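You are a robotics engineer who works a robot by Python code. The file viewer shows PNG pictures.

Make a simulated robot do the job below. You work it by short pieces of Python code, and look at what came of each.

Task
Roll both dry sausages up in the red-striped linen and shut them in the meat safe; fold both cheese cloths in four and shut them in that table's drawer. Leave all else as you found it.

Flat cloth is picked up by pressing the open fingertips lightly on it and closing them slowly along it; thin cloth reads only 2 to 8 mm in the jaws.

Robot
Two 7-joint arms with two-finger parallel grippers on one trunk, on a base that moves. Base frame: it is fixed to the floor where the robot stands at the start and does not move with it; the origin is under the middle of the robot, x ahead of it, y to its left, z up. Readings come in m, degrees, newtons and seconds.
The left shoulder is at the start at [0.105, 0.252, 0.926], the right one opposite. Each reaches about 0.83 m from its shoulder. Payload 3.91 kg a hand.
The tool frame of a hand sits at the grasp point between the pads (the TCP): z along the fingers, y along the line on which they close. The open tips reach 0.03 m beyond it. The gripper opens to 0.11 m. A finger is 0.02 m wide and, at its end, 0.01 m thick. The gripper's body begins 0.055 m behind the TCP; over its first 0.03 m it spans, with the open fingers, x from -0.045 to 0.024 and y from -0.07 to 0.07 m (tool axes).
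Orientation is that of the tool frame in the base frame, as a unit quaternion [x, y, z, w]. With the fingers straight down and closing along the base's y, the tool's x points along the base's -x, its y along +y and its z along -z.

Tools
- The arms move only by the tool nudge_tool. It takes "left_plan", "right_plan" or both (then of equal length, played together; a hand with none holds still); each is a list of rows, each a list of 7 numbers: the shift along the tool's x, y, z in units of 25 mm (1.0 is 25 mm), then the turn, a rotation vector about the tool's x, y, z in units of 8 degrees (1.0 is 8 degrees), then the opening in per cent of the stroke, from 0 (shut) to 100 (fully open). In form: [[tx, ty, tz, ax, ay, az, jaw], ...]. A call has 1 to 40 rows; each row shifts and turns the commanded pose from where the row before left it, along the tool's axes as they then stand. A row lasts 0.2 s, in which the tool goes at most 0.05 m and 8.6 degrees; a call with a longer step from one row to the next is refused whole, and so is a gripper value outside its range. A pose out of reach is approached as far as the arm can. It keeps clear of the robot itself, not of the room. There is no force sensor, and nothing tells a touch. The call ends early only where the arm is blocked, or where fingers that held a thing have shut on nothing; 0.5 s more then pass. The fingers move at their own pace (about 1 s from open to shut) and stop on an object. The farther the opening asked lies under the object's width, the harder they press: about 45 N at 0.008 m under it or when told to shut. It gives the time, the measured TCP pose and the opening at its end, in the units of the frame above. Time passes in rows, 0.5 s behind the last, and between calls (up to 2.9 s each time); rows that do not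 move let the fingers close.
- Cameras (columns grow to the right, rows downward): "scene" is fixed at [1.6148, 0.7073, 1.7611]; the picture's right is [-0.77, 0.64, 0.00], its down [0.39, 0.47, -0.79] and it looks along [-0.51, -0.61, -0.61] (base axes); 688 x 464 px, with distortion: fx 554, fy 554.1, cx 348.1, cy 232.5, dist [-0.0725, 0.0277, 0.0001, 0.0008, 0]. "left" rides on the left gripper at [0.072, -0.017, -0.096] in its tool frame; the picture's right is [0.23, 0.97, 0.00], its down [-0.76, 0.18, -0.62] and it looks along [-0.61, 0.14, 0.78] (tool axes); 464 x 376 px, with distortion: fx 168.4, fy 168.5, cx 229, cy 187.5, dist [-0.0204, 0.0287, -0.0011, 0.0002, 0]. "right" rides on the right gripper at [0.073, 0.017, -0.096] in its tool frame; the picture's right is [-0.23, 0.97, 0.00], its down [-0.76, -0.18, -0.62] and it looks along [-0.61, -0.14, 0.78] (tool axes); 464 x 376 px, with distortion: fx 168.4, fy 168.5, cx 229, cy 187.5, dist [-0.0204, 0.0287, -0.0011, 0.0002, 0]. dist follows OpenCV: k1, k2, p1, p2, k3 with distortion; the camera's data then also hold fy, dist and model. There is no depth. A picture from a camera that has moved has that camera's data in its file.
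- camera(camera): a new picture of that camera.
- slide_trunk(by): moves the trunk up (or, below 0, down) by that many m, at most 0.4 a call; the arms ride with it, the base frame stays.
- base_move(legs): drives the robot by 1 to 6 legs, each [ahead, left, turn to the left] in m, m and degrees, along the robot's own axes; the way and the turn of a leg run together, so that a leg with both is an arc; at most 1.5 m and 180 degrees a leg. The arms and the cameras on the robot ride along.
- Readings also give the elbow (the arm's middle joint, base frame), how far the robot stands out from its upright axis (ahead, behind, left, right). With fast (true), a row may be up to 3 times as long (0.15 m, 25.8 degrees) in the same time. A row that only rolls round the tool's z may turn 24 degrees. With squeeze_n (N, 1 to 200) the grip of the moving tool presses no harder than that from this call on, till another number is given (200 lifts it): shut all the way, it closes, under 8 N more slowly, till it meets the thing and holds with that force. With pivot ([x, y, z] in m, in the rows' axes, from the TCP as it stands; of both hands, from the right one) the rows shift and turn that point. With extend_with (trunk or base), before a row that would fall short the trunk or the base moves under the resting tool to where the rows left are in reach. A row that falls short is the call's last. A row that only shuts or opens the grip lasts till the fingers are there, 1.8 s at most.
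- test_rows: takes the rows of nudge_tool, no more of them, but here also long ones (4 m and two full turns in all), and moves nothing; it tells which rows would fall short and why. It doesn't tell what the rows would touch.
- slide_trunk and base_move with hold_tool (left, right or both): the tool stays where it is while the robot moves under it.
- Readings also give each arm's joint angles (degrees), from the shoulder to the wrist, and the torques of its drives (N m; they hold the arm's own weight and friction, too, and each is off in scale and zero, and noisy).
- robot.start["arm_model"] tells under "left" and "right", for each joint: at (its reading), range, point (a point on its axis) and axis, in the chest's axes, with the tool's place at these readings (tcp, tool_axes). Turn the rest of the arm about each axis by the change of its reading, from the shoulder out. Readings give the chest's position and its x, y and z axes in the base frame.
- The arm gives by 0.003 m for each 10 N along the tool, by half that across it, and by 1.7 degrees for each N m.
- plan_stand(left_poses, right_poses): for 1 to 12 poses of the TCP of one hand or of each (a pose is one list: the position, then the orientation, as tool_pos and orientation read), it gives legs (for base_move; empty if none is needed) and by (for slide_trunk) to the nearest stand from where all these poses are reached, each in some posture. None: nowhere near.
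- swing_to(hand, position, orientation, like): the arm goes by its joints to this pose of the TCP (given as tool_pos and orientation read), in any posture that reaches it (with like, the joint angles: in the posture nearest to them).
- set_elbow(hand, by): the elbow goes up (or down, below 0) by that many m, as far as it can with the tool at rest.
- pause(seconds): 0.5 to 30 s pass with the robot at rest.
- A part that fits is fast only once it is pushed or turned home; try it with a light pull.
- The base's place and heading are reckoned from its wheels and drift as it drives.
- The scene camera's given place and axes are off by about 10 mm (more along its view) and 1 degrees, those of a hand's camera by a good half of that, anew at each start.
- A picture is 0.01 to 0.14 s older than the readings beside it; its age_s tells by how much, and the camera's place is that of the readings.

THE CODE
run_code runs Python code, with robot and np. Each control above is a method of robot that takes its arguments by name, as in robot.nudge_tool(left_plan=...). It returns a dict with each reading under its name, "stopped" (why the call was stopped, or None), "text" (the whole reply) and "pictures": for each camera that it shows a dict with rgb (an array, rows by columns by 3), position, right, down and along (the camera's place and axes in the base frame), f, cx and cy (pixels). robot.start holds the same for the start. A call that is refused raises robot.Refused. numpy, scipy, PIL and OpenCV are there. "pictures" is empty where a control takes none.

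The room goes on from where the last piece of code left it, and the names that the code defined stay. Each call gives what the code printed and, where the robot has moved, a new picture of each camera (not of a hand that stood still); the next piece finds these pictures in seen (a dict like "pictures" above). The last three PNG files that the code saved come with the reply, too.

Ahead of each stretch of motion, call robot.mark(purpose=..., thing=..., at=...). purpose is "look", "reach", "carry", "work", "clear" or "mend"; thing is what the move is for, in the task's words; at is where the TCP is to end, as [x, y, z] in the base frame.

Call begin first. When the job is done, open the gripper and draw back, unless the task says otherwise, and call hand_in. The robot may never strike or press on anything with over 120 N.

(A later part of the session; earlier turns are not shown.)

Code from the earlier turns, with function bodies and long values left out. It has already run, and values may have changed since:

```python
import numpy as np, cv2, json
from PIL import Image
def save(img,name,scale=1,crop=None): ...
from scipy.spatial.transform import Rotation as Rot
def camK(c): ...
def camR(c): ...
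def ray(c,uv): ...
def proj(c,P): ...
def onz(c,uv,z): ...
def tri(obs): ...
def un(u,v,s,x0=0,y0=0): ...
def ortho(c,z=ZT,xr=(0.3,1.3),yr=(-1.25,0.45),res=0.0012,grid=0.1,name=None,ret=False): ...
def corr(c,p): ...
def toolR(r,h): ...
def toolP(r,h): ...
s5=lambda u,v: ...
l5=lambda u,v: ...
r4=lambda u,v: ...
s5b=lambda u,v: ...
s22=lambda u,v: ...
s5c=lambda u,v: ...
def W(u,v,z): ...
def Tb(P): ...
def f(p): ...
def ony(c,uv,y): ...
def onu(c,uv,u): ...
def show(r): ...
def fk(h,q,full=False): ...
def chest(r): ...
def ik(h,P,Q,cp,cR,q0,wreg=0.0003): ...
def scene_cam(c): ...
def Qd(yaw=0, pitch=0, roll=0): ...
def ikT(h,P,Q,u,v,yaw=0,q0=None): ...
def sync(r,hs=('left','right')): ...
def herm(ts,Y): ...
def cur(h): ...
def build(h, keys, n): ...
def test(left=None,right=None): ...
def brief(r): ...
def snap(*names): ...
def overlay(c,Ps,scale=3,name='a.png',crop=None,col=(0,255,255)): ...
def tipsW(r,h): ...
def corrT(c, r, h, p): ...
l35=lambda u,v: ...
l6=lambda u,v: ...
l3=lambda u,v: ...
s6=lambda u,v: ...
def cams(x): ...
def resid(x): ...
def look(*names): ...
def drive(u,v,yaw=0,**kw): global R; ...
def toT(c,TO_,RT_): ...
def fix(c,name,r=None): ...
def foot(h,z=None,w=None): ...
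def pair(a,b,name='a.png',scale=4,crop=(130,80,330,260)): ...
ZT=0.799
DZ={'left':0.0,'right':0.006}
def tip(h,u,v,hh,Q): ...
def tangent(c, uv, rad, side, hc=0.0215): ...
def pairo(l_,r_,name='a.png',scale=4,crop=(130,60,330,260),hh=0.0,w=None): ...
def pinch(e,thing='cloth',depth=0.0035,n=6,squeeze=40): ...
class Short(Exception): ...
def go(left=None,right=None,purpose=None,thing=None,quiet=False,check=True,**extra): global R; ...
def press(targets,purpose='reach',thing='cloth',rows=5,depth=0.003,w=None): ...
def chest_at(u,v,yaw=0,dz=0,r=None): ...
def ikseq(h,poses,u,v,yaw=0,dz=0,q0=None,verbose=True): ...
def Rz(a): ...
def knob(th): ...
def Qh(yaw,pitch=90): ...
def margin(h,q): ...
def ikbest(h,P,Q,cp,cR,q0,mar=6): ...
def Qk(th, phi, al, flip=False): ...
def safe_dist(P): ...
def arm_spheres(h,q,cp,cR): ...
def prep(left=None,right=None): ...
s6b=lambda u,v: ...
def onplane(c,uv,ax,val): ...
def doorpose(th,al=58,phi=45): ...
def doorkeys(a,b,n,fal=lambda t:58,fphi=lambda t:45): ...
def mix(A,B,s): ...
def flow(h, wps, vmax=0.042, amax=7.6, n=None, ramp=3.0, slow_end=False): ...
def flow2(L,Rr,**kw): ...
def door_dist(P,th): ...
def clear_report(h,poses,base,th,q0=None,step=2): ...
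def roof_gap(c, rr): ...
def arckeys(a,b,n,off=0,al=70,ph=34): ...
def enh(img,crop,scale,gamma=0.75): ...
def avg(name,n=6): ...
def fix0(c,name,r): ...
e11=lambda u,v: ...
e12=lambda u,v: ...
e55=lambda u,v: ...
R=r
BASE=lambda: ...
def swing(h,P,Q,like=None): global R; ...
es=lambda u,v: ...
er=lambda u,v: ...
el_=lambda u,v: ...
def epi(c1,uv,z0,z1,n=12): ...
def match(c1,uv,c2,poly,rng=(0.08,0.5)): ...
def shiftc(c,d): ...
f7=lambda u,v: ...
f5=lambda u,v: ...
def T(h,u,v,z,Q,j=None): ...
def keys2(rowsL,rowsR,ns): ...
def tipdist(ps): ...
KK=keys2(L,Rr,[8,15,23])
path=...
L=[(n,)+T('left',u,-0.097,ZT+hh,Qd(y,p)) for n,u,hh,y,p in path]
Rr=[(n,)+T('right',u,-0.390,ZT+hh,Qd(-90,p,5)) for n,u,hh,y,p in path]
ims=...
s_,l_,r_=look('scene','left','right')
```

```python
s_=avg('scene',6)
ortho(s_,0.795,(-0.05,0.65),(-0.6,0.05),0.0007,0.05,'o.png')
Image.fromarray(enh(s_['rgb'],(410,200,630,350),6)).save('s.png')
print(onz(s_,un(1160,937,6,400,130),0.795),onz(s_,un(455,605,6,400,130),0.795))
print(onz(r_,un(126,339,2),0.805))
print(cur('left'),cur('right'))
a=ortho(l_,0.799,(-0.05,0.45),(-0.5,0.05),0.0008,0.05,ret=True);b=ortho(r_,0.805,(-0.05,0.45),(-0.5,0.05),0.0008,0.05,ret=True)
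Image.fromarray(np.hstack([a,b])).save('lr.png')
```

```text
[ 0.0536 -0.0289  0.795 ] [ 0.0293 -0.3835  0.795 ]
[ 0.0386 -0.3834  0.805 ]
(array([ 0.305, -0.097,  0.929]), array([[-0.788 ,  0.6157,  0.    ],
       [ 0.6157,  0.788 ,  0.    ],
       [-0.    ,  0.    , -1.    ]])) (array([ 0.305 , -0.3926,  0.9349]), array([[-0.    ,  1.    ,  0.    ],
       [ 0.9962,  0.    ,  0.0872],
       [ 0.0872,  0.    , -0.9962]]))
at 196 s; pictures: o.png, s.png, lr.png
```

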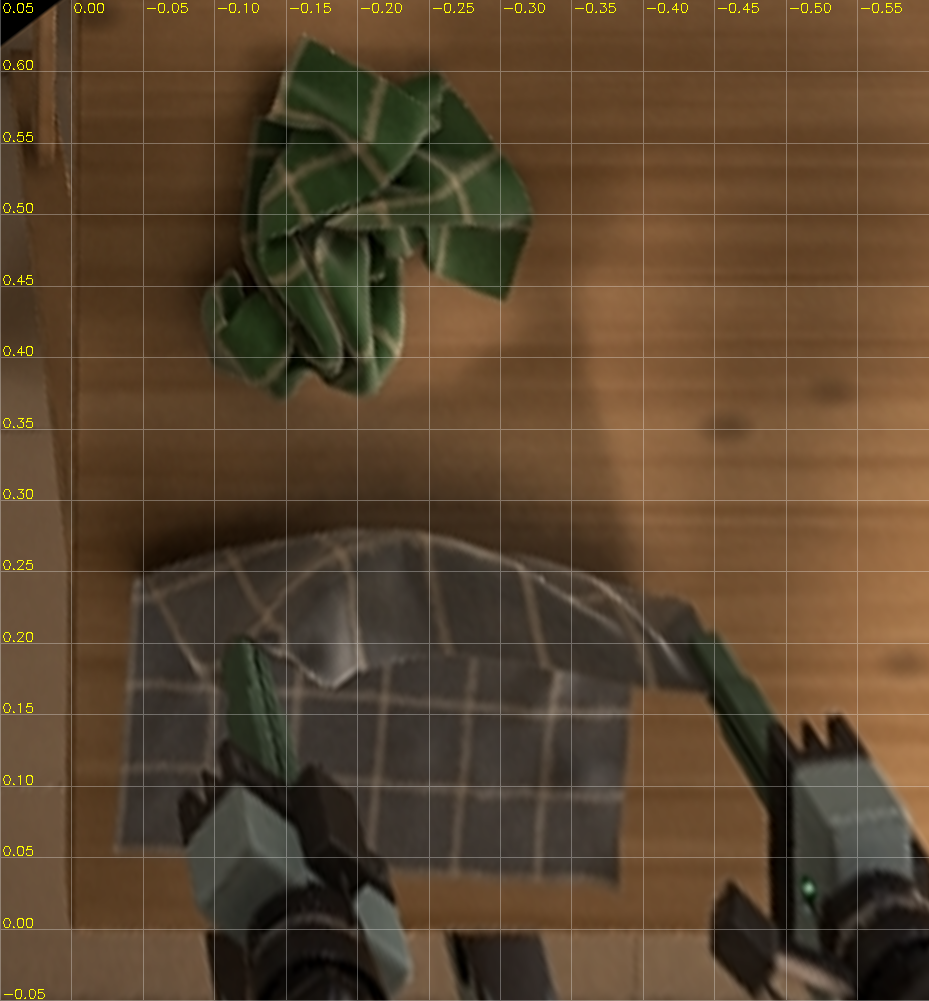

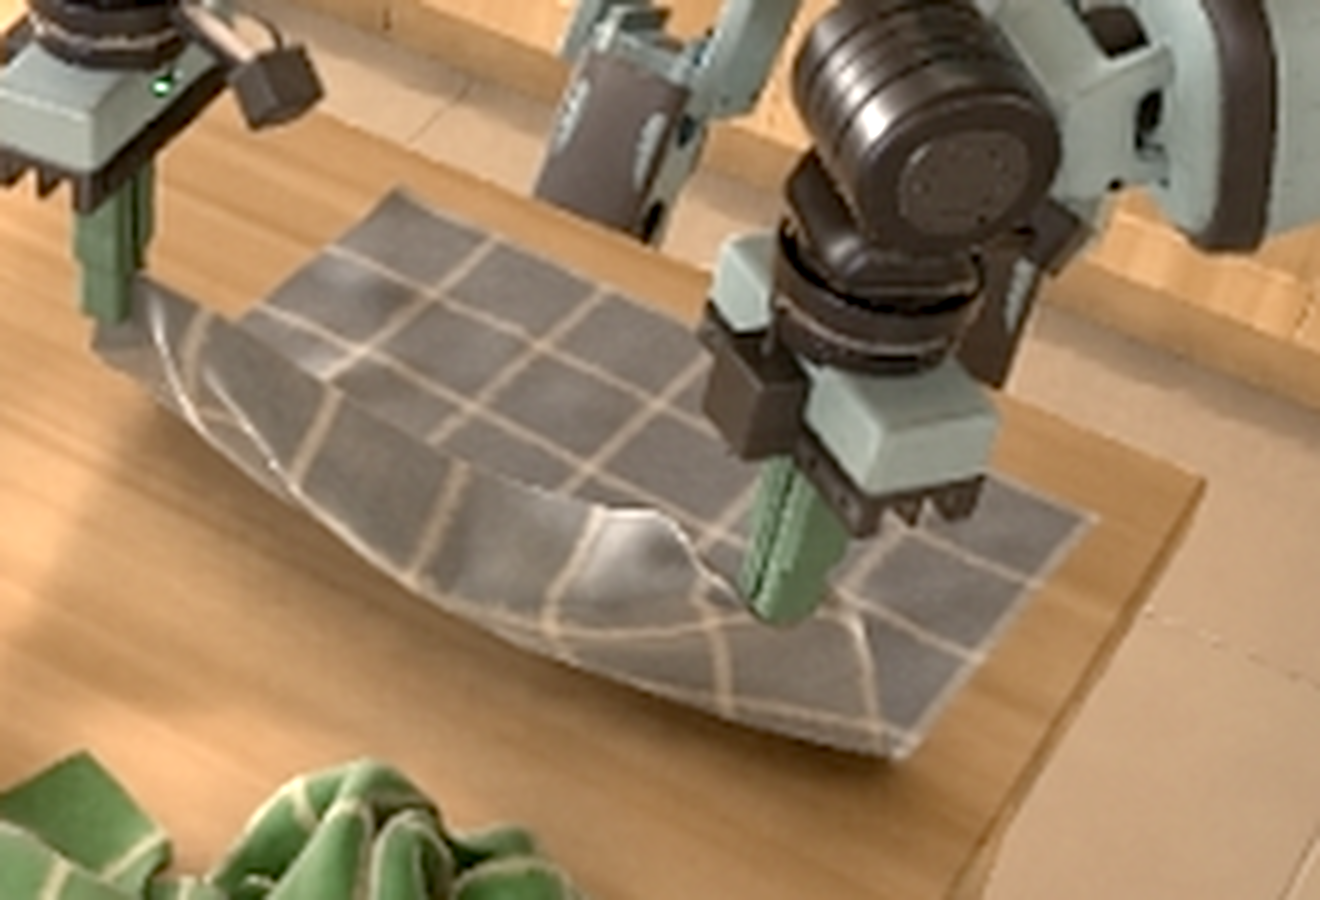

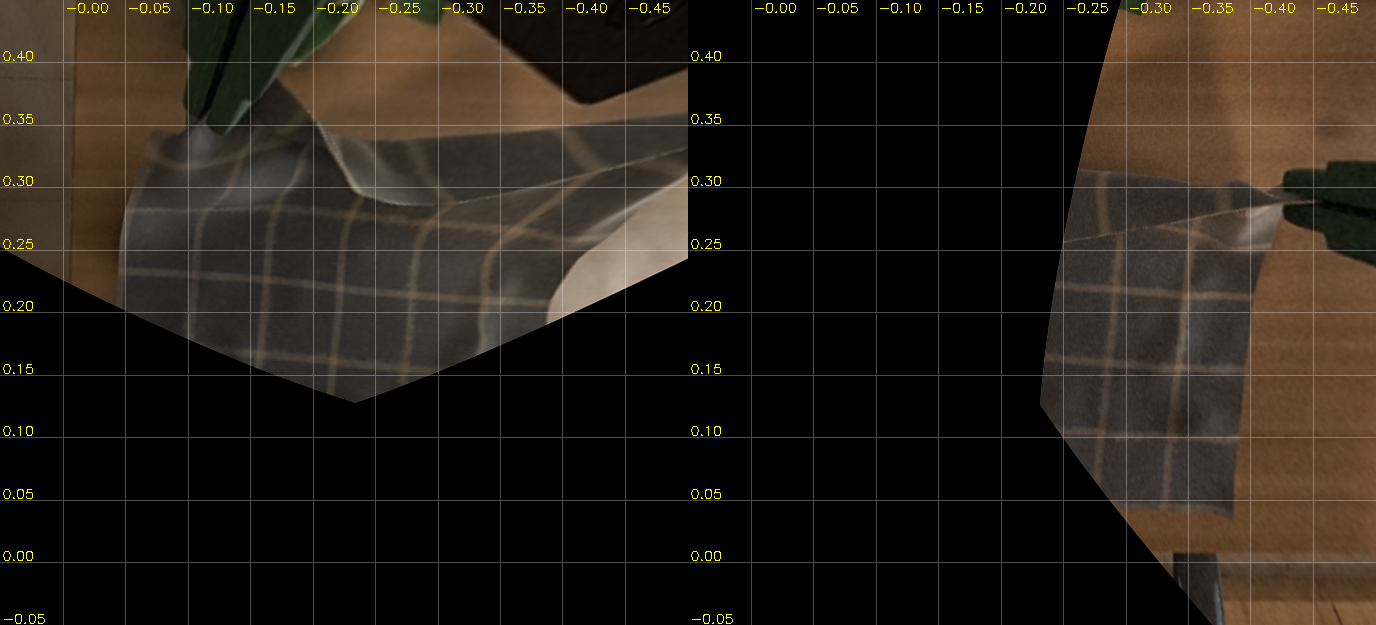

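```python
def Qf(yaw,pitch,roll): # roll within the cloth's plane first, then pitch
    return Rot.from_euler('y',-pitch,degrees=True).as_matrix()@Rot.from_euler('x',roll,degrees=True).as_matrix()@Qd(yaw)
for bu in (-0.2566,-0.33):
    cp,cR=chest_at(bu,-0.275,0,0)
    print('base',bu)
    for yaw,pi,ro in [(-80,0,0),(-90,0,0),(-90,0,-25),(-90,20,-25),(-90,20,0),(-100,0,-25),(-110,0,-25),(-90,-20,-25),(-80,20,-25),(-70,20,-25),(-90,25,-35)]:
        Q=Qf(yaw,pi,ro);P=tip('left',0.085,-0.065,0.01,Q)
        q,e=ikbest('left',P,Q,cp,cR,np.array(R['left_joint angles']),3);pts=cp+fk('left',q,True)[2]@cR.T
        print(' L',yaw,pi,ro,q.round(0),round(e,2),'elbow',pts[3].round(2))
    for yaw,pi,ro in [(-90,0,0),(-90,20,0),(-90,35,0),(-90,35,15),(-90,45,0)]:
        Q=Qf(yaw,pi,ro);P=tip('right',0.057,-0.375,0.01,Q)
        q,e=ikbest('right',P,Q,cp,cR,np.array(R['right_joint angles']),3);pts=cp+fk('right',q,True)[2]@cR.T
        print(' R',yaw,pi,ro,q.round(0),round(e,2),'elbow',pts[3].round(2))
```

```text
base -0.2566
 L -80 0 0 [ 117.   34. -143.  121. -110.   46. -169.] 0.0 elbow [0.06 0.15 1.25]
 L -90 0 0 [ 116.   33. -144.  124. -117.   47. -169.] 1.51 elbow [0.06 0.14 1.25]
 L -90 0 -25 [ 111.   51. -144.  124. -136.   25. -169.] 3.71 elbow [0.   0.22 1.22]
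 L -90 20 -25 [ 105.   61. -140.  128. -158.   28. -169.] 0.0 elbow [-0.04  0.26  1.2 ]
 L -90 20 0 [  92.   50. -121.  132. -149.   70. -169.] 0.0 elbow [0.   0.21 1.15]
 L -100 0 -25 [ 110.   51. -144.  125. -146.   26. -169.] 4.73 elbow [0.   0.22 1.21]
 L -110 0 -25 [ 108.   51. -144.  125. -157.   24. -169.] 5.8 elbow [-0.    0.22  1.2 ]
 L -90 -20 -25 [ 112.   45. -144.  122. -117.   27. -169.] 8.36 elbow [0.03 0.2  1.23]
 L -80 20 -25 [  97.   64. -130.  128. -152.   30. -169.] 0.0 elbow [-0.06  0.26  1.18]
 L -70 20 -25 [  86.   67. -116.  128. -146.   33. -169.] 0.0 elbow [-0.08  0.27  1.16]
 L -90 25 -35 [ 106.   63. -142.  124. -161.   13. -169.] 1.92 elbow [-0.05  0.26  1.2 ]
 R -90 0 0 [ 104.   23. -125.  120. -111.   60.   13.] 0.0 elbow [ 0.09 -0.64  1.2 ]
 R -90 20 0 [  96.   23. -124.  130. -142.   78.   31.] 0.0 elbow [ 0.08 -0.64  1.15]
 R -90 35 0 [  90.   19. -129.  132. -161.   92.   40.] 0.0 elbow [ 0.08 -0.62  1.12]
 R -90 35 15 [ 107.   12. -144.  134. -161.   73.   56.] 3.0 elbow [ 0.1  -0.58  1.21]
 R -90 45 0 [  97.    3. -144.  131. -161.   98.   61.] 0.28 elbow [ 0.1  -0.53  1.15]
base -0.33
 L -80 0 0 [ 118.   29. -144.  112. -107.   42. -169.] 2.41 elbow [0.   0.12 1.26]
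 L -90 0 0 [ 117.   29. -144.  114. -116.   44. -169.] 3.91 elbow [0.   0.12 1.26]
 L -90 0 -25 [ 113.   45. -144.  114. -132.   19. -169.] 5.18 elbow [-0.05  0.2   1.23]
 L -90 20 -25 [ 112.   50. -144.  116. -149.   18. -169.] 0.08 elbow [-0.07  0.22  1.22]
 L -90 20 0 [ 106.   41. -132.  120. -138.   56. -169.] 0.0 elbow [-0.03  0.18  1.2 ]
 L -100 0 -25 [ 111.   45. -144.  114. -143.   17. -169.] 5.94 elbow [-0.05  0.2   1.22]
 L -110 0 -25 [ 109.   47. -144.  112. -155.   13. -169.] 6.63 elbow [-0.05  0.2   1.21]
 L -90 -20 -25 [ 113.   40. -144.  113. -115.   22. -169.] 10.34 elbow [-0.03  0.18  1.23]
 L -80 20 -25 [ 109.   53. -139.  116. -141.   20. -169.] 0.0 elbow [-0.08  0.23  1.21]
 L -70 20 -25 [ 103.   56. -131.  116. -134.   23. -169.] 0.0 elbow [-0.09  0.24  1.19]
 L -90 25 -35 [ 104.   58. -137.  113. -160.    7. -169.] 0.0 elbow [-0.1   0.25  1.19]
 R -90 0 0 [ 110.   18. -130.  106.  -98.   52.   -1.] 0.0 elbow [ 0.02 -0.61  1.23]
 R -90 20 0 [ 101.   24. -124.  119. -135.   68.   21.] 0.0 elbow [ 0.01 -0.64  1.18]
 R -90 35 0 [  91.   25. -122.  123. -158.   82.   28.] 0.0 elbow [-0.   -0.65  1.13]
 R -90 35 15 [  79.   41. -106.  125. -161.   65.    8.] 1.58 elbow [-0.06 -0.72  1.09]
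 R -90 45 0 [ 104.    8. -143.  123. -161.   84.   55.] 0.0 elbow [ 0.03 -0.56  1.18]
at 196 s; pictures: none, as the robot has not moved
```

```python
def TP(h,u,v,hh,Q,j=None): return (tip(h,u,v,hh,Q),Q,j)
L=[TP('left',0.228,-0.090,0.128,Qf(-50,5,-4)),TP('left',0.150,-0.080,0.105,Qf(-68,14,-10)),TP('left',0.102,-0.074,0.045,Qf(-80,22,-15))]
Rr=[TP('right',0.215,-0.385,0.128,Qf(-90,8,5)),TP('right',0.128,-0.377,0.105,Qf(-90,18,3)),TP('right',0.076,-0.373,0.045,Qf(-88,28,0))]
k=flow2(L,Rr,vmax=0.028,amax=5,slow_end=True);kw,ps=prep(**k);print(len(k['left']),tipdist(ps).round(3));t=test(**k)
```

```text
15 [0.293 0.294 0.295 0.296 0.297 0.297 0.298 0.298 0.298 0.299 0.299 0.3   0.3   0.3   0.3  ]
every row is in reach
at 196 s; pictures: scene
```

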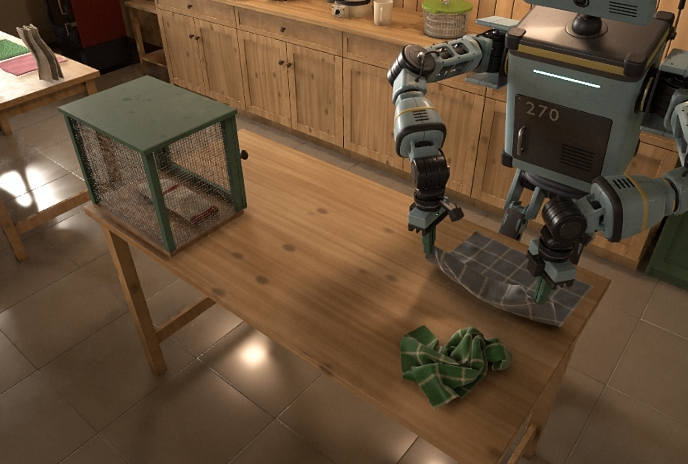

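```python
r=go(**k,purpose='work',thing='grey cheese cloth')
s_=avg('scene',4);l_,r_=look('left','right')
Image.fromarray(enh(s_['rgb'],(430,200,630,350),6)).save('s.png')
Image.fromarray(np.hstack([enh(l_['rgb'],(80,0,380,280),3),enh(r_['rgb'],(80,0,380,280),3)])).save('lr.png')
a=ortho(l_,0.799,(-0.02,0.33),(-0.45,0.03),0.0006,0.05,ret=True);b=ortho(r_,0.805,(-0.02,0.33),(-0.45,0.03),0.0006,0.05,ret=True)
Image.fromarray(np.hstack([a,b])).save('o.png')
```

```text
stopped: None t 199.3
left [ 0.0909 -0.0678  0.8717] err [-0.0002 -0.0015  0.0008] 0.4 jaw 0.0016 q [90.1, 62.3, -112.9, 134.6, -146.2, 53.2, -171.2] tq [13.42, 1.31, 7.66, 3.1, -0.54, -0.14, -0.11] elbow [-0.05  0.26  1.16]
right [ 0.0625 -0.3726  0.8755] err [ 0.0005  0.0004 -0.001 ] 0.3 jaw 0.0016 q [110.3, 13.3, -134.5, 133.2, -142.9, 75.7, 44.8] tq [18.1, 0.42, 7.98, 2.52, -0.49, 0.59, 0.0] elbow [ 0.1  -0.59  1.22]
base [-0.2566 -0.2749] -0.2 trunk [-0.476, 0.038]
at 199 s; pictures: scene, right, left, s.png, lr.png, o.png
```

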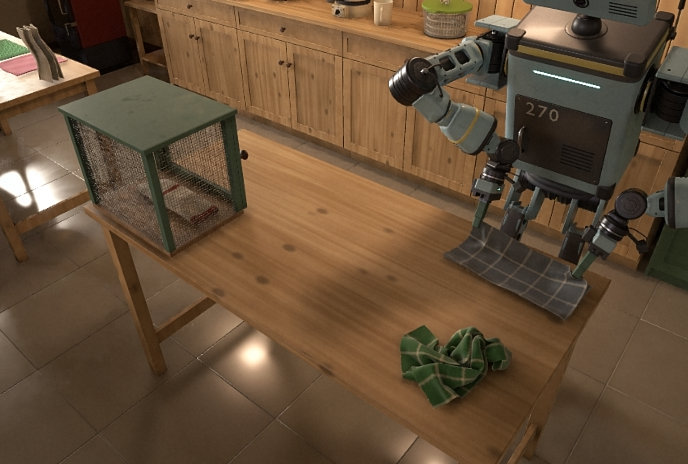

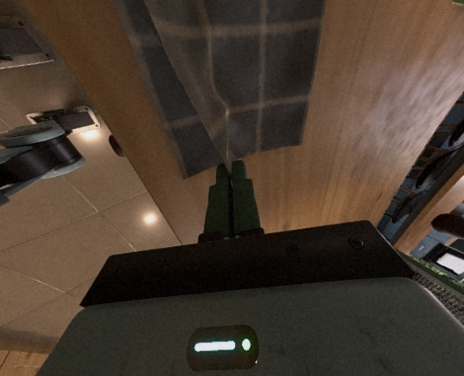

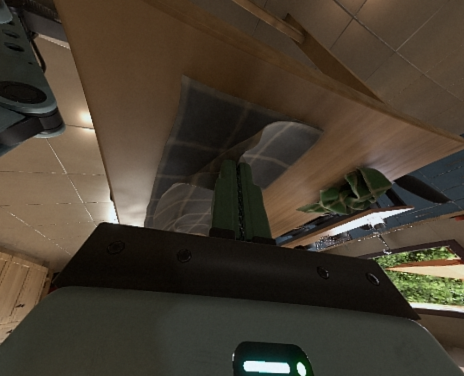

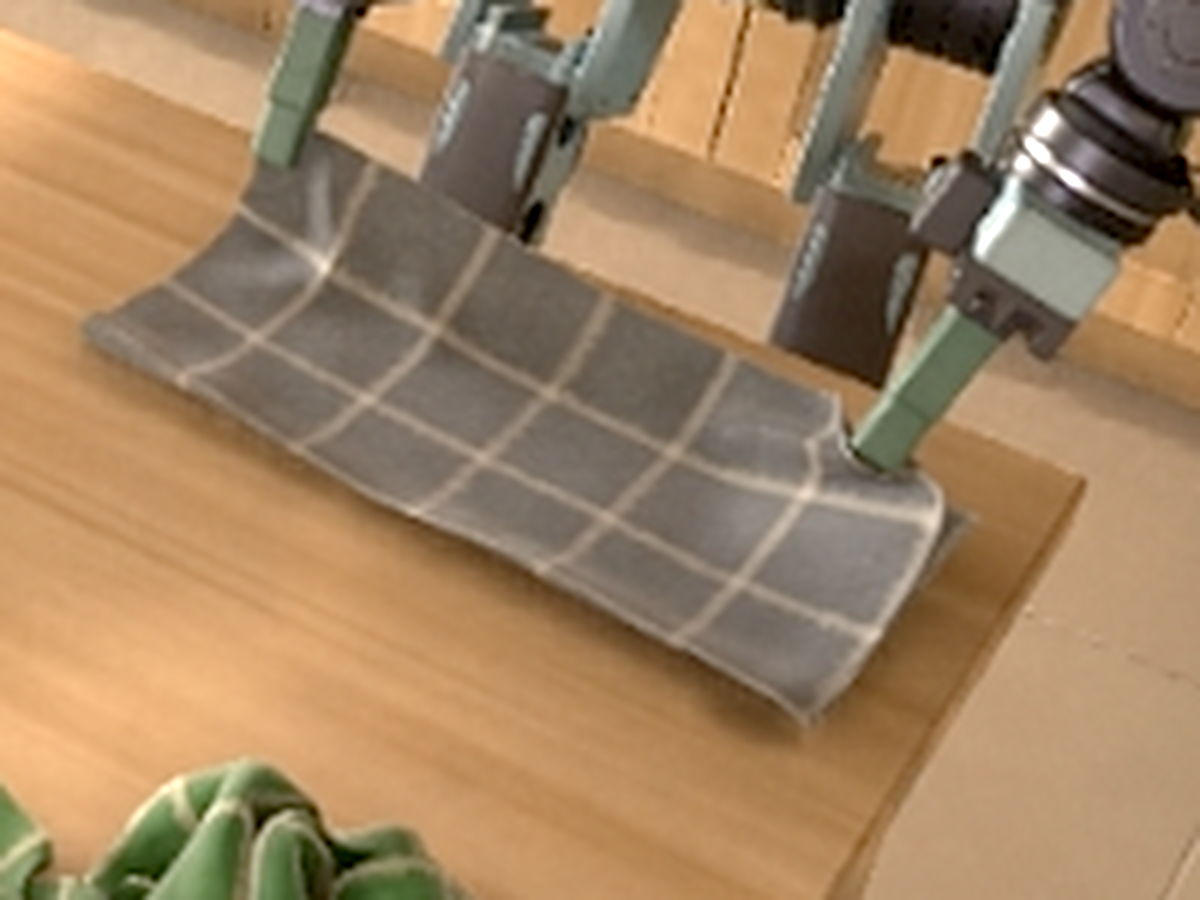

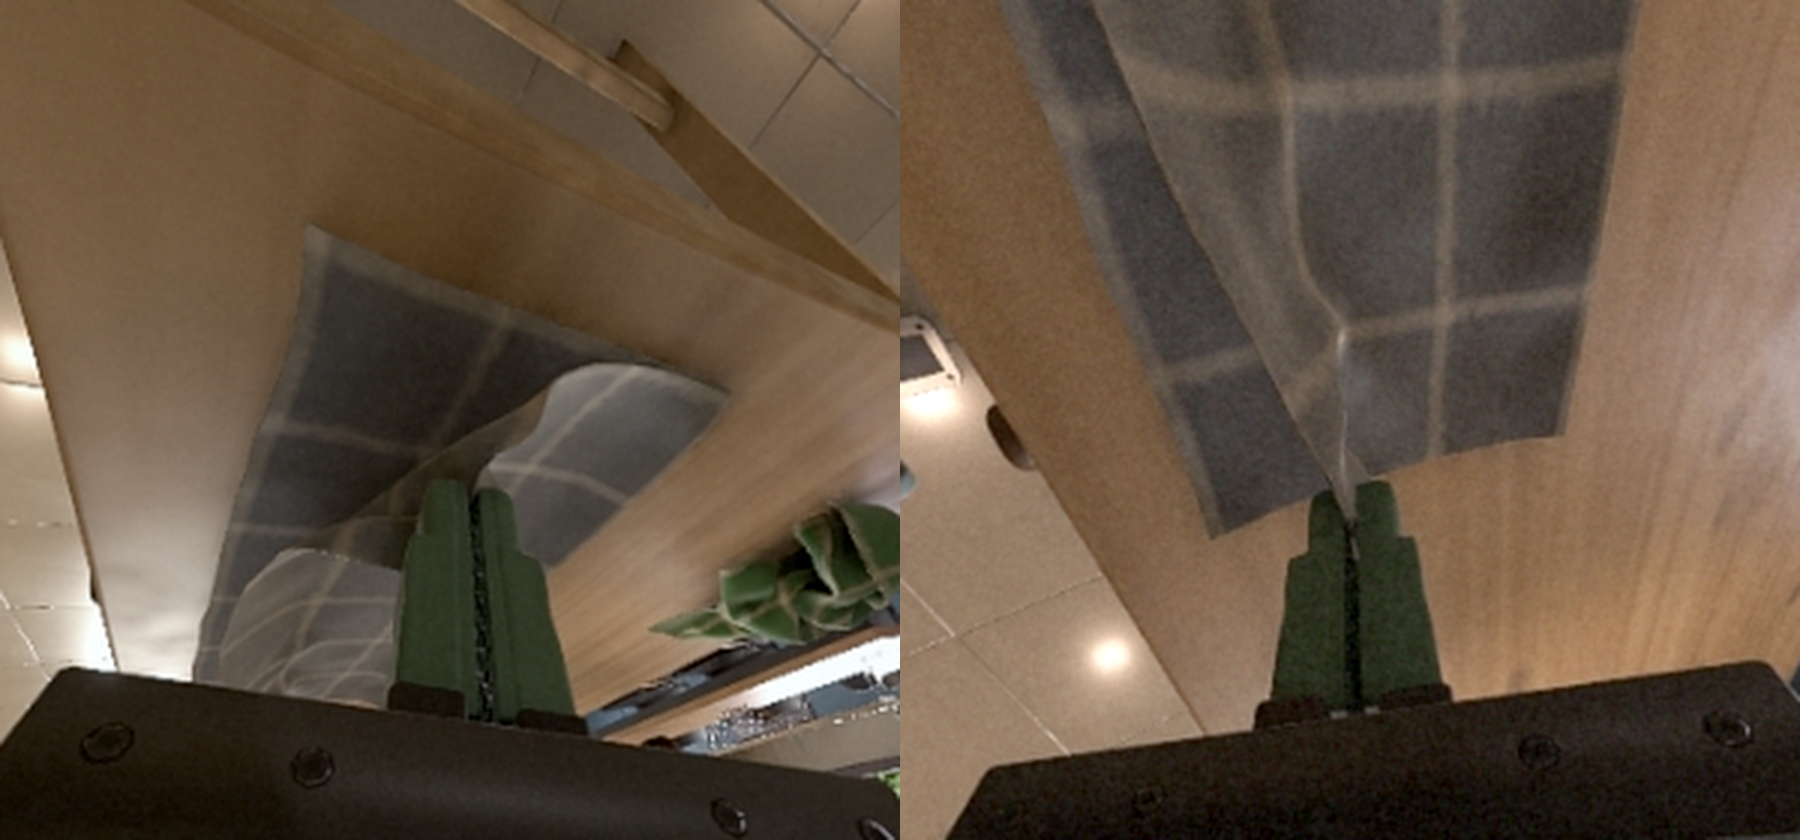

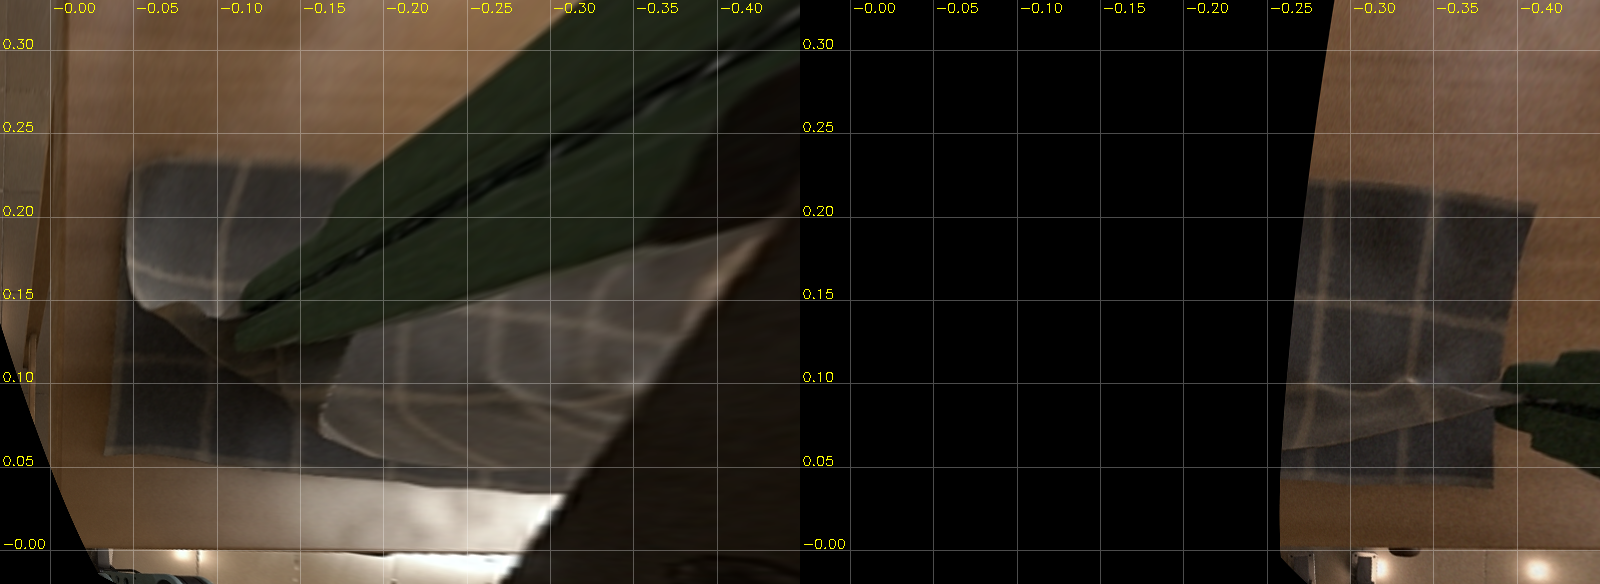

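```python
l_=avg('left',8)
Image.fromarray(enh(l_['rgb'],(140,90,300,230),8,0.6)).save('l.png')
print(tri([(s_,un(835,397,6,430,200)),(l_,un(290,550,3,80,0))]))
print(tri([(s_,un(940,490,6,430,200)),(l_,un(560,378,3,80,0))]))
print(tri([(s_,un(972,517,6,430,200)),(l_,un(310,226,3,80,0))]), onz(l_,un(310,226,3,80,0),0.80))
print(tri([(s_,un(812,722,6,430,200)),(l_,un(732,395,3,80,0))]))
print(tri([(s_,un(805,495,6,430,200)),(l_,un(520,470,3,80,0))]))
print(l_['position'], [onz(l_,un(330,520,3,80,0),z) for z in (0.80,0.815,0.83)])
print(onz(r_,un(1212-900,540,3,80,0),0.806))
```

```text
(array([ 0.0615, -0.1019,  0.8352]), [0.0041, 0.0041])
(array([ 0.1088, -0.0357,  0.8407]), [0.0053, 0.0053])
(array([ 0.058 , -0.0322,  0.7973]), [0.0008, 0.0008]) [ 0.0574 -0.0318  0.8   ]
(array([ 0.2232, -0.0436,  0.8017]), [0.0031, 0.0031])
(array([ 0.1307, -0.0824,  0.8261]), [0.0059, 0.0059])
[0.0327 0.0242 0.9238] [array([ 0.0843, -0.1391,  0.8   ]), array([ 0.078 , -0.1193,  0.815 ]), array([ 0.0718, -0.0995,  0.83  ])]
[ 0.0374 -0.3855  0.806 ]
at 199 s; pictures: l.png
```

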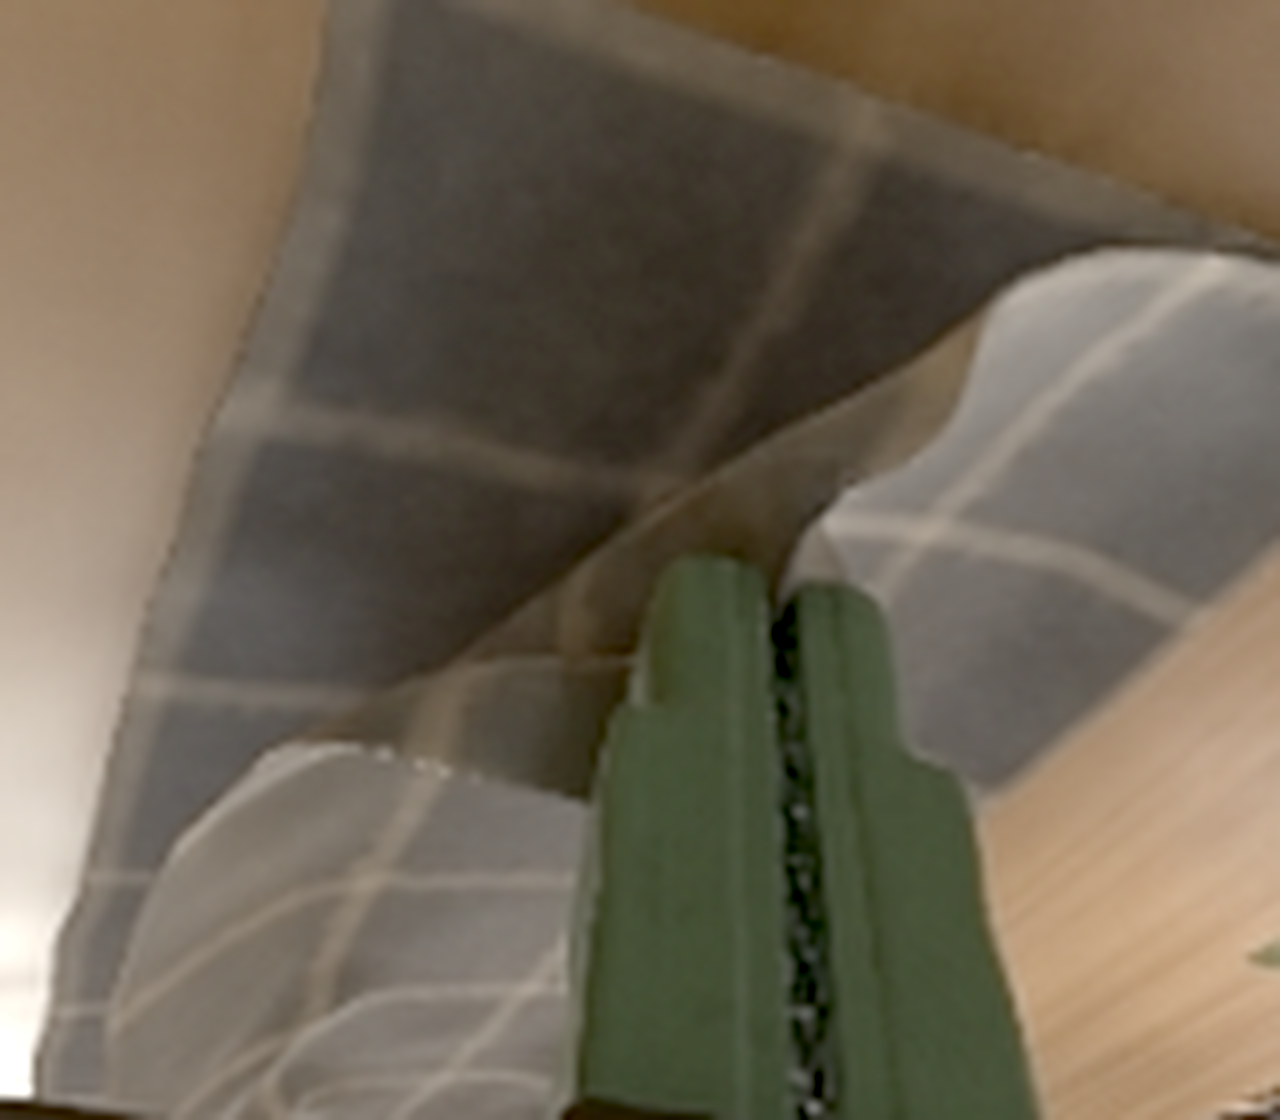

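```python
s_=avg('scene',16)
Image.fromarray(enh(s_['rgb'],(550,250,610,305),16,0.8)).save('s.png')
print(R['clock'],cur('left')[0],cur('right')[0])
```

```text
199.3 [ 0.0911 -0.0662  0.8709] [ 0.0619 -0.373   0.8765]
at 199 s; pictures: s.png
```

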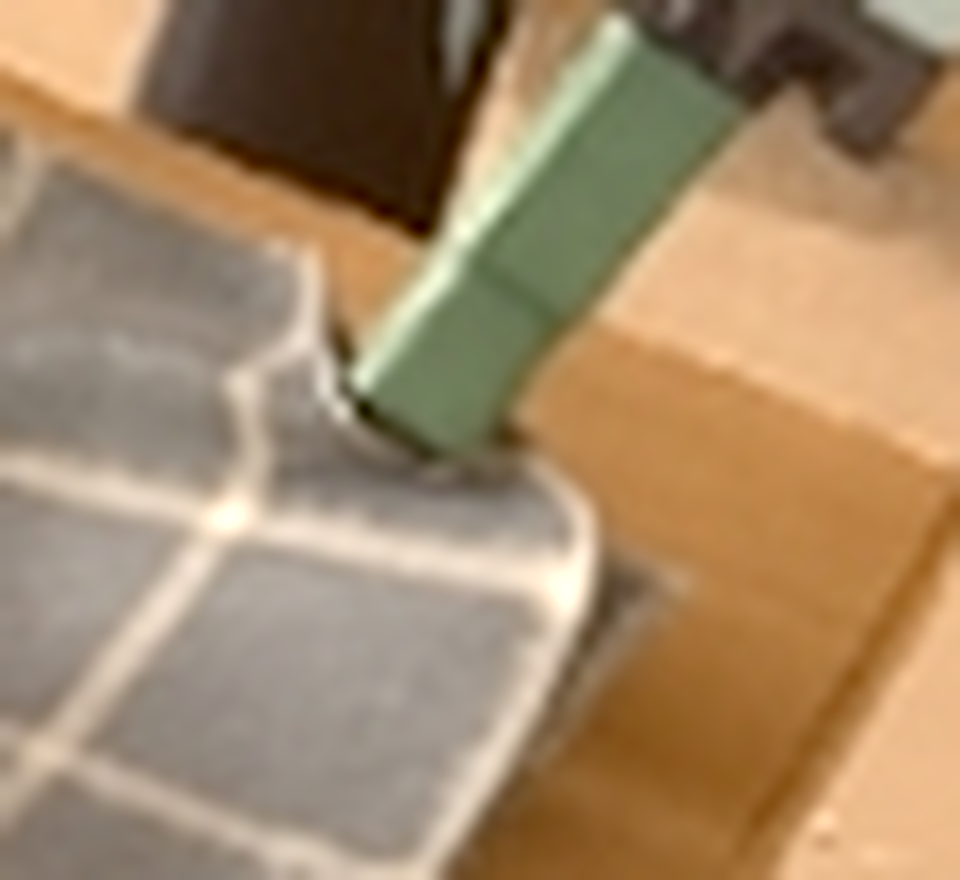

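```python
QL=Qf(-80,22,-15);QR=Qf(-86,30,0)
k=dict(left=[(4,)+TP('left',0.088,-0.066,0.011,QL),(6,)+TP('left',0.087,-0.065,0.013,QL,0.022)],
       right=[(4,)+TP('right',0.057,-0.376,0.011,QR),(6,)+TP('right',0.056,-0.376,0.013,QR,0.02)])
r=go(**k,purpose='work',thing='grey cheese cloth',quiet=True)
L=[TP('left',0.066,-0.052,0.022,Qf(-76,20,-13),0.024),TP('left',0.060,-0.02,0.07,Qf(-55,10,-6),0.03),TP('left',0.12,0.08,0.15,Qd(-10),0.03)]
Rr=[TP('right',0.042,-0.377,0.034,Qf(-84,26,0),0.024),TP('right',0.06,-0.385,0.075,Qf(-55,12,0),0.03),TP('right',0.125,-0.395,0.09,Qd(-5),0.034)]
k=flow2(L,Rr,vmax=0.035,amax=7.5);t=test(**k)
if 'every row' in t['text']:
    r=go(**k,purpose='clear',thing='grey cheese cloth')
s_=avg('scene',4);l_,r_=look('left','right')
Image.fromarray(enh(s_['rgb'],(430,200,630,350),6)).save('s.png')
Image.fromarray(np.hstack([enh(l_['rgb'],(0,0,464,280),2),enh(r_['rgb'],(0,0,464,280),2)])).save('lr.png')
a=ortho(l_,0.80,(-0.02,0.33),(-0.45,0.03),0.0006,0.05,ret=True);b=ortho(r_,0.806,(-0.02,0.33),(-0.48,0.0),0.0006,0.05,ret=True)
Image.fromarray(np.hstack([a,b])).save('o.png')
```

```text
every row is in reach
stopped: None t 204.3
left [0.1193 0.0798 0.98  ] err [-0.0007 -0.0002  0.001 ] 0.5 jaw 0.0288 q [106.6, 74.8, -100.3, 122.3, -94.9, 81.3, -141.7] tq [13.58, -0.21, 9.67, 0.31, -0.17, 0.03, -0.1] elbow [-0.11  0.29  1.22]
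right [ 0.1263 -0.3951  0.9242] err [ 0.0013 -0.0001 -0.0008] 0.3 jaw 0.033 q [121.1, 24.5, -127.5, 115.6, -90.4, 56.4, -88.8] tq [20.27, 0.51, 10.02, -0.6, 0.02, 0.11, 0.05] elbow [ 0.08 -0.65  1.29]
base [-0.2566 -0.2749] -0.2 trunk [-0.476, 0.038]
at 204 s; pictures: scene, right, left, s.png, lr.png, o.png
```

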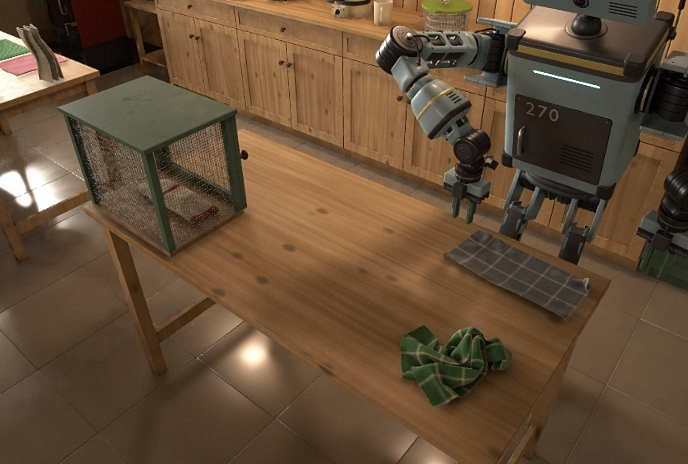

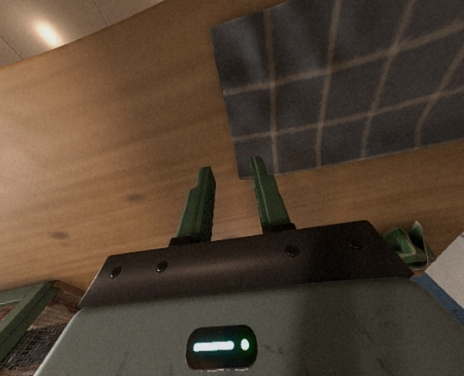

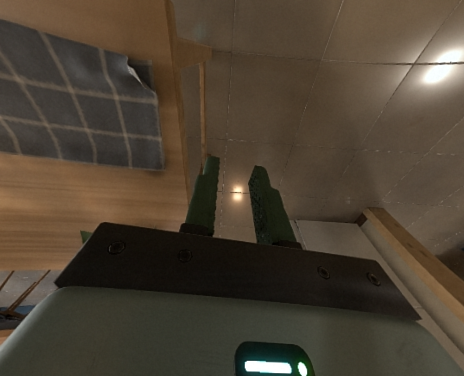

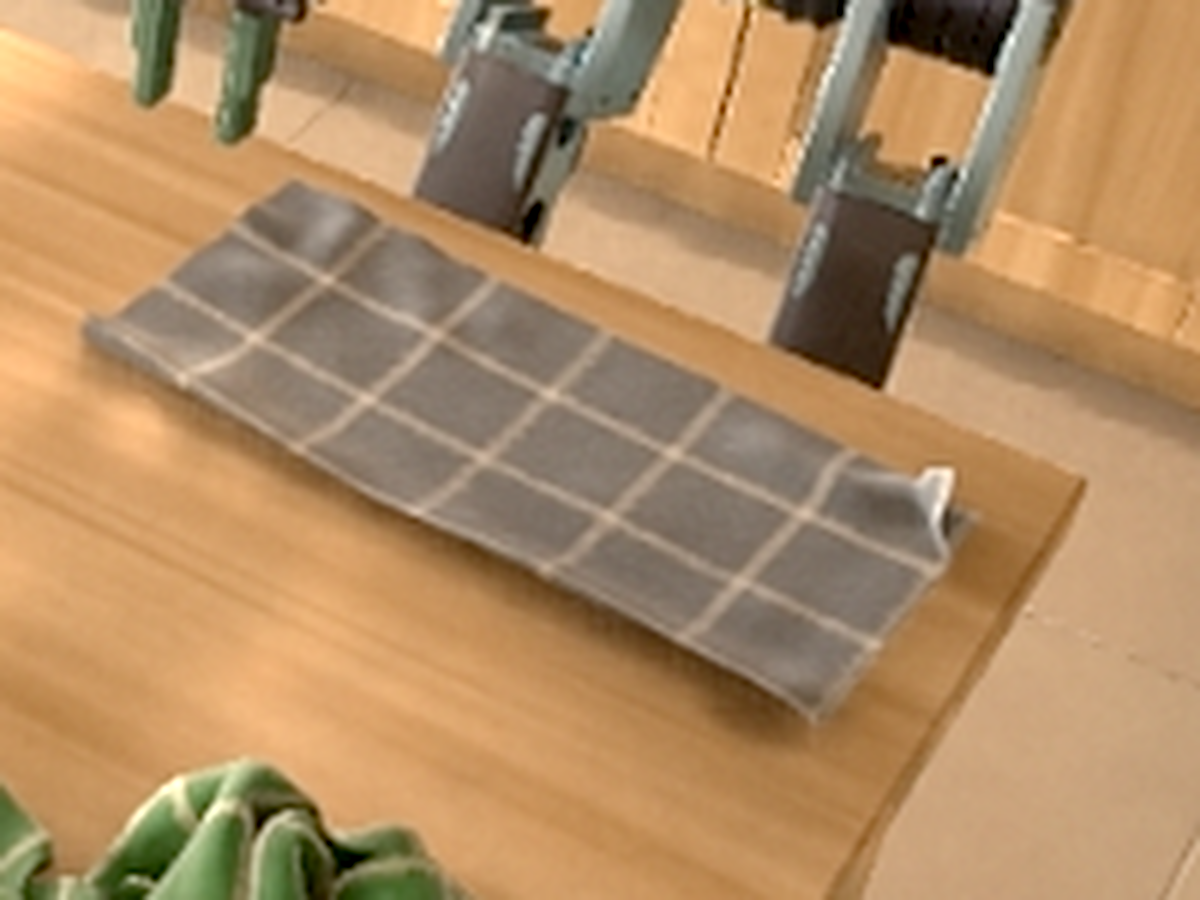

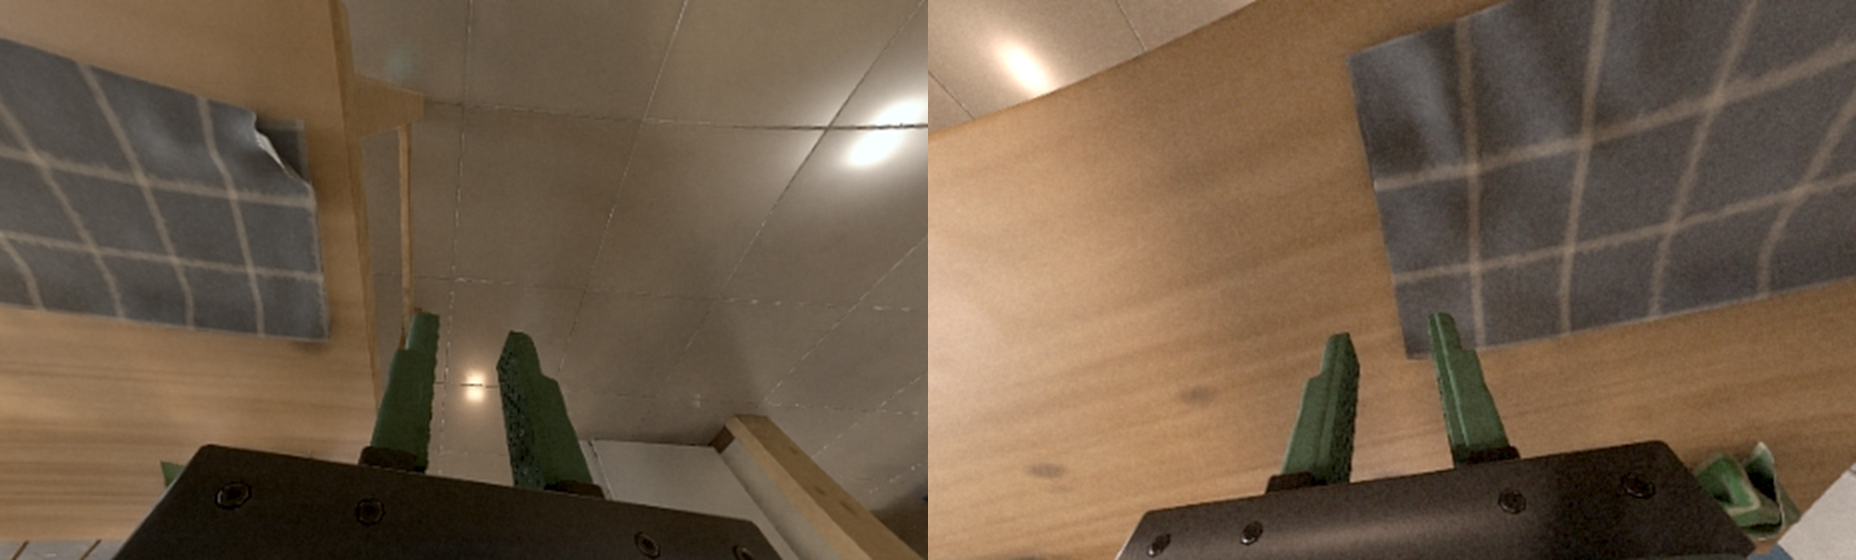

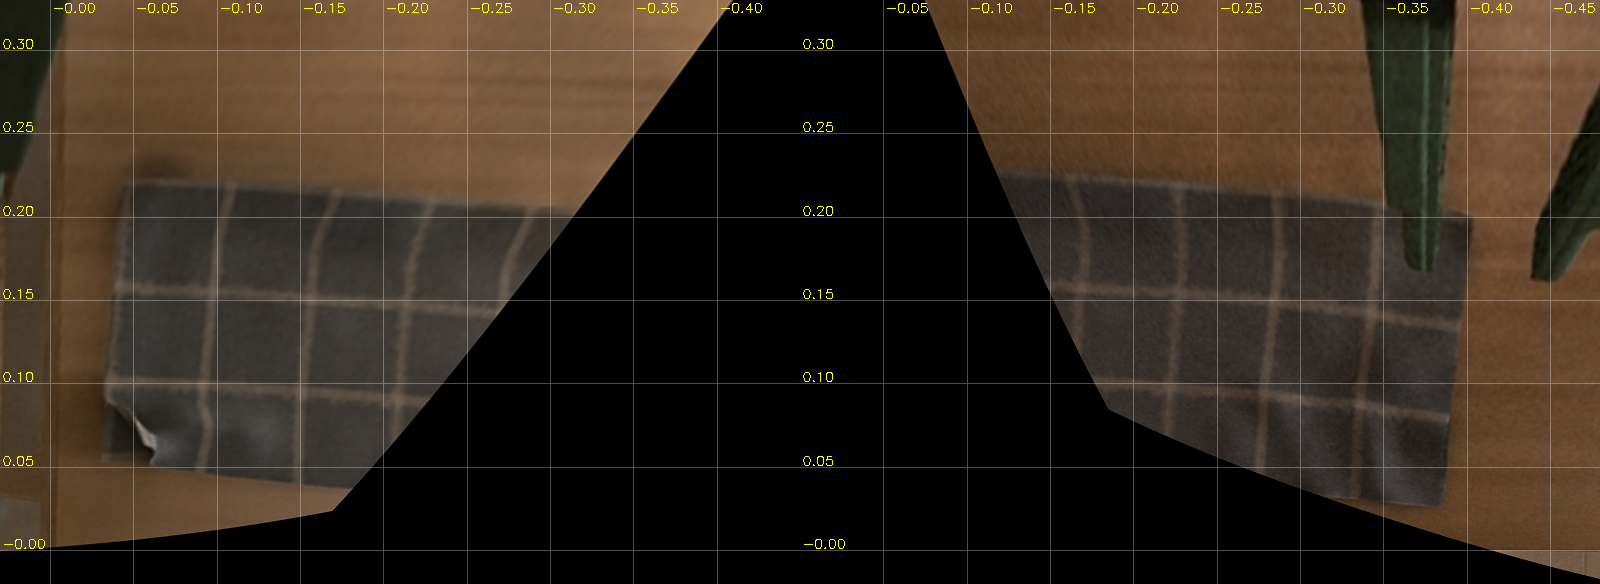

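```python
l_=avg('left',8);s_=avg('scene',12);r_=avg('right',8)
Image.fromarray(np.hstack([enh(l_['rgb'],(105,40,170,110),12,0.7),enh(s_['rgb'],(560,260,605,302),20,0.8)])).save('a.png')
Image.fromarray(enh(r_['rgb'],(170,0,330,200),6,0.7)).save('r.png')
```

```text
at 204 s; pictures: a.png, r.png
```

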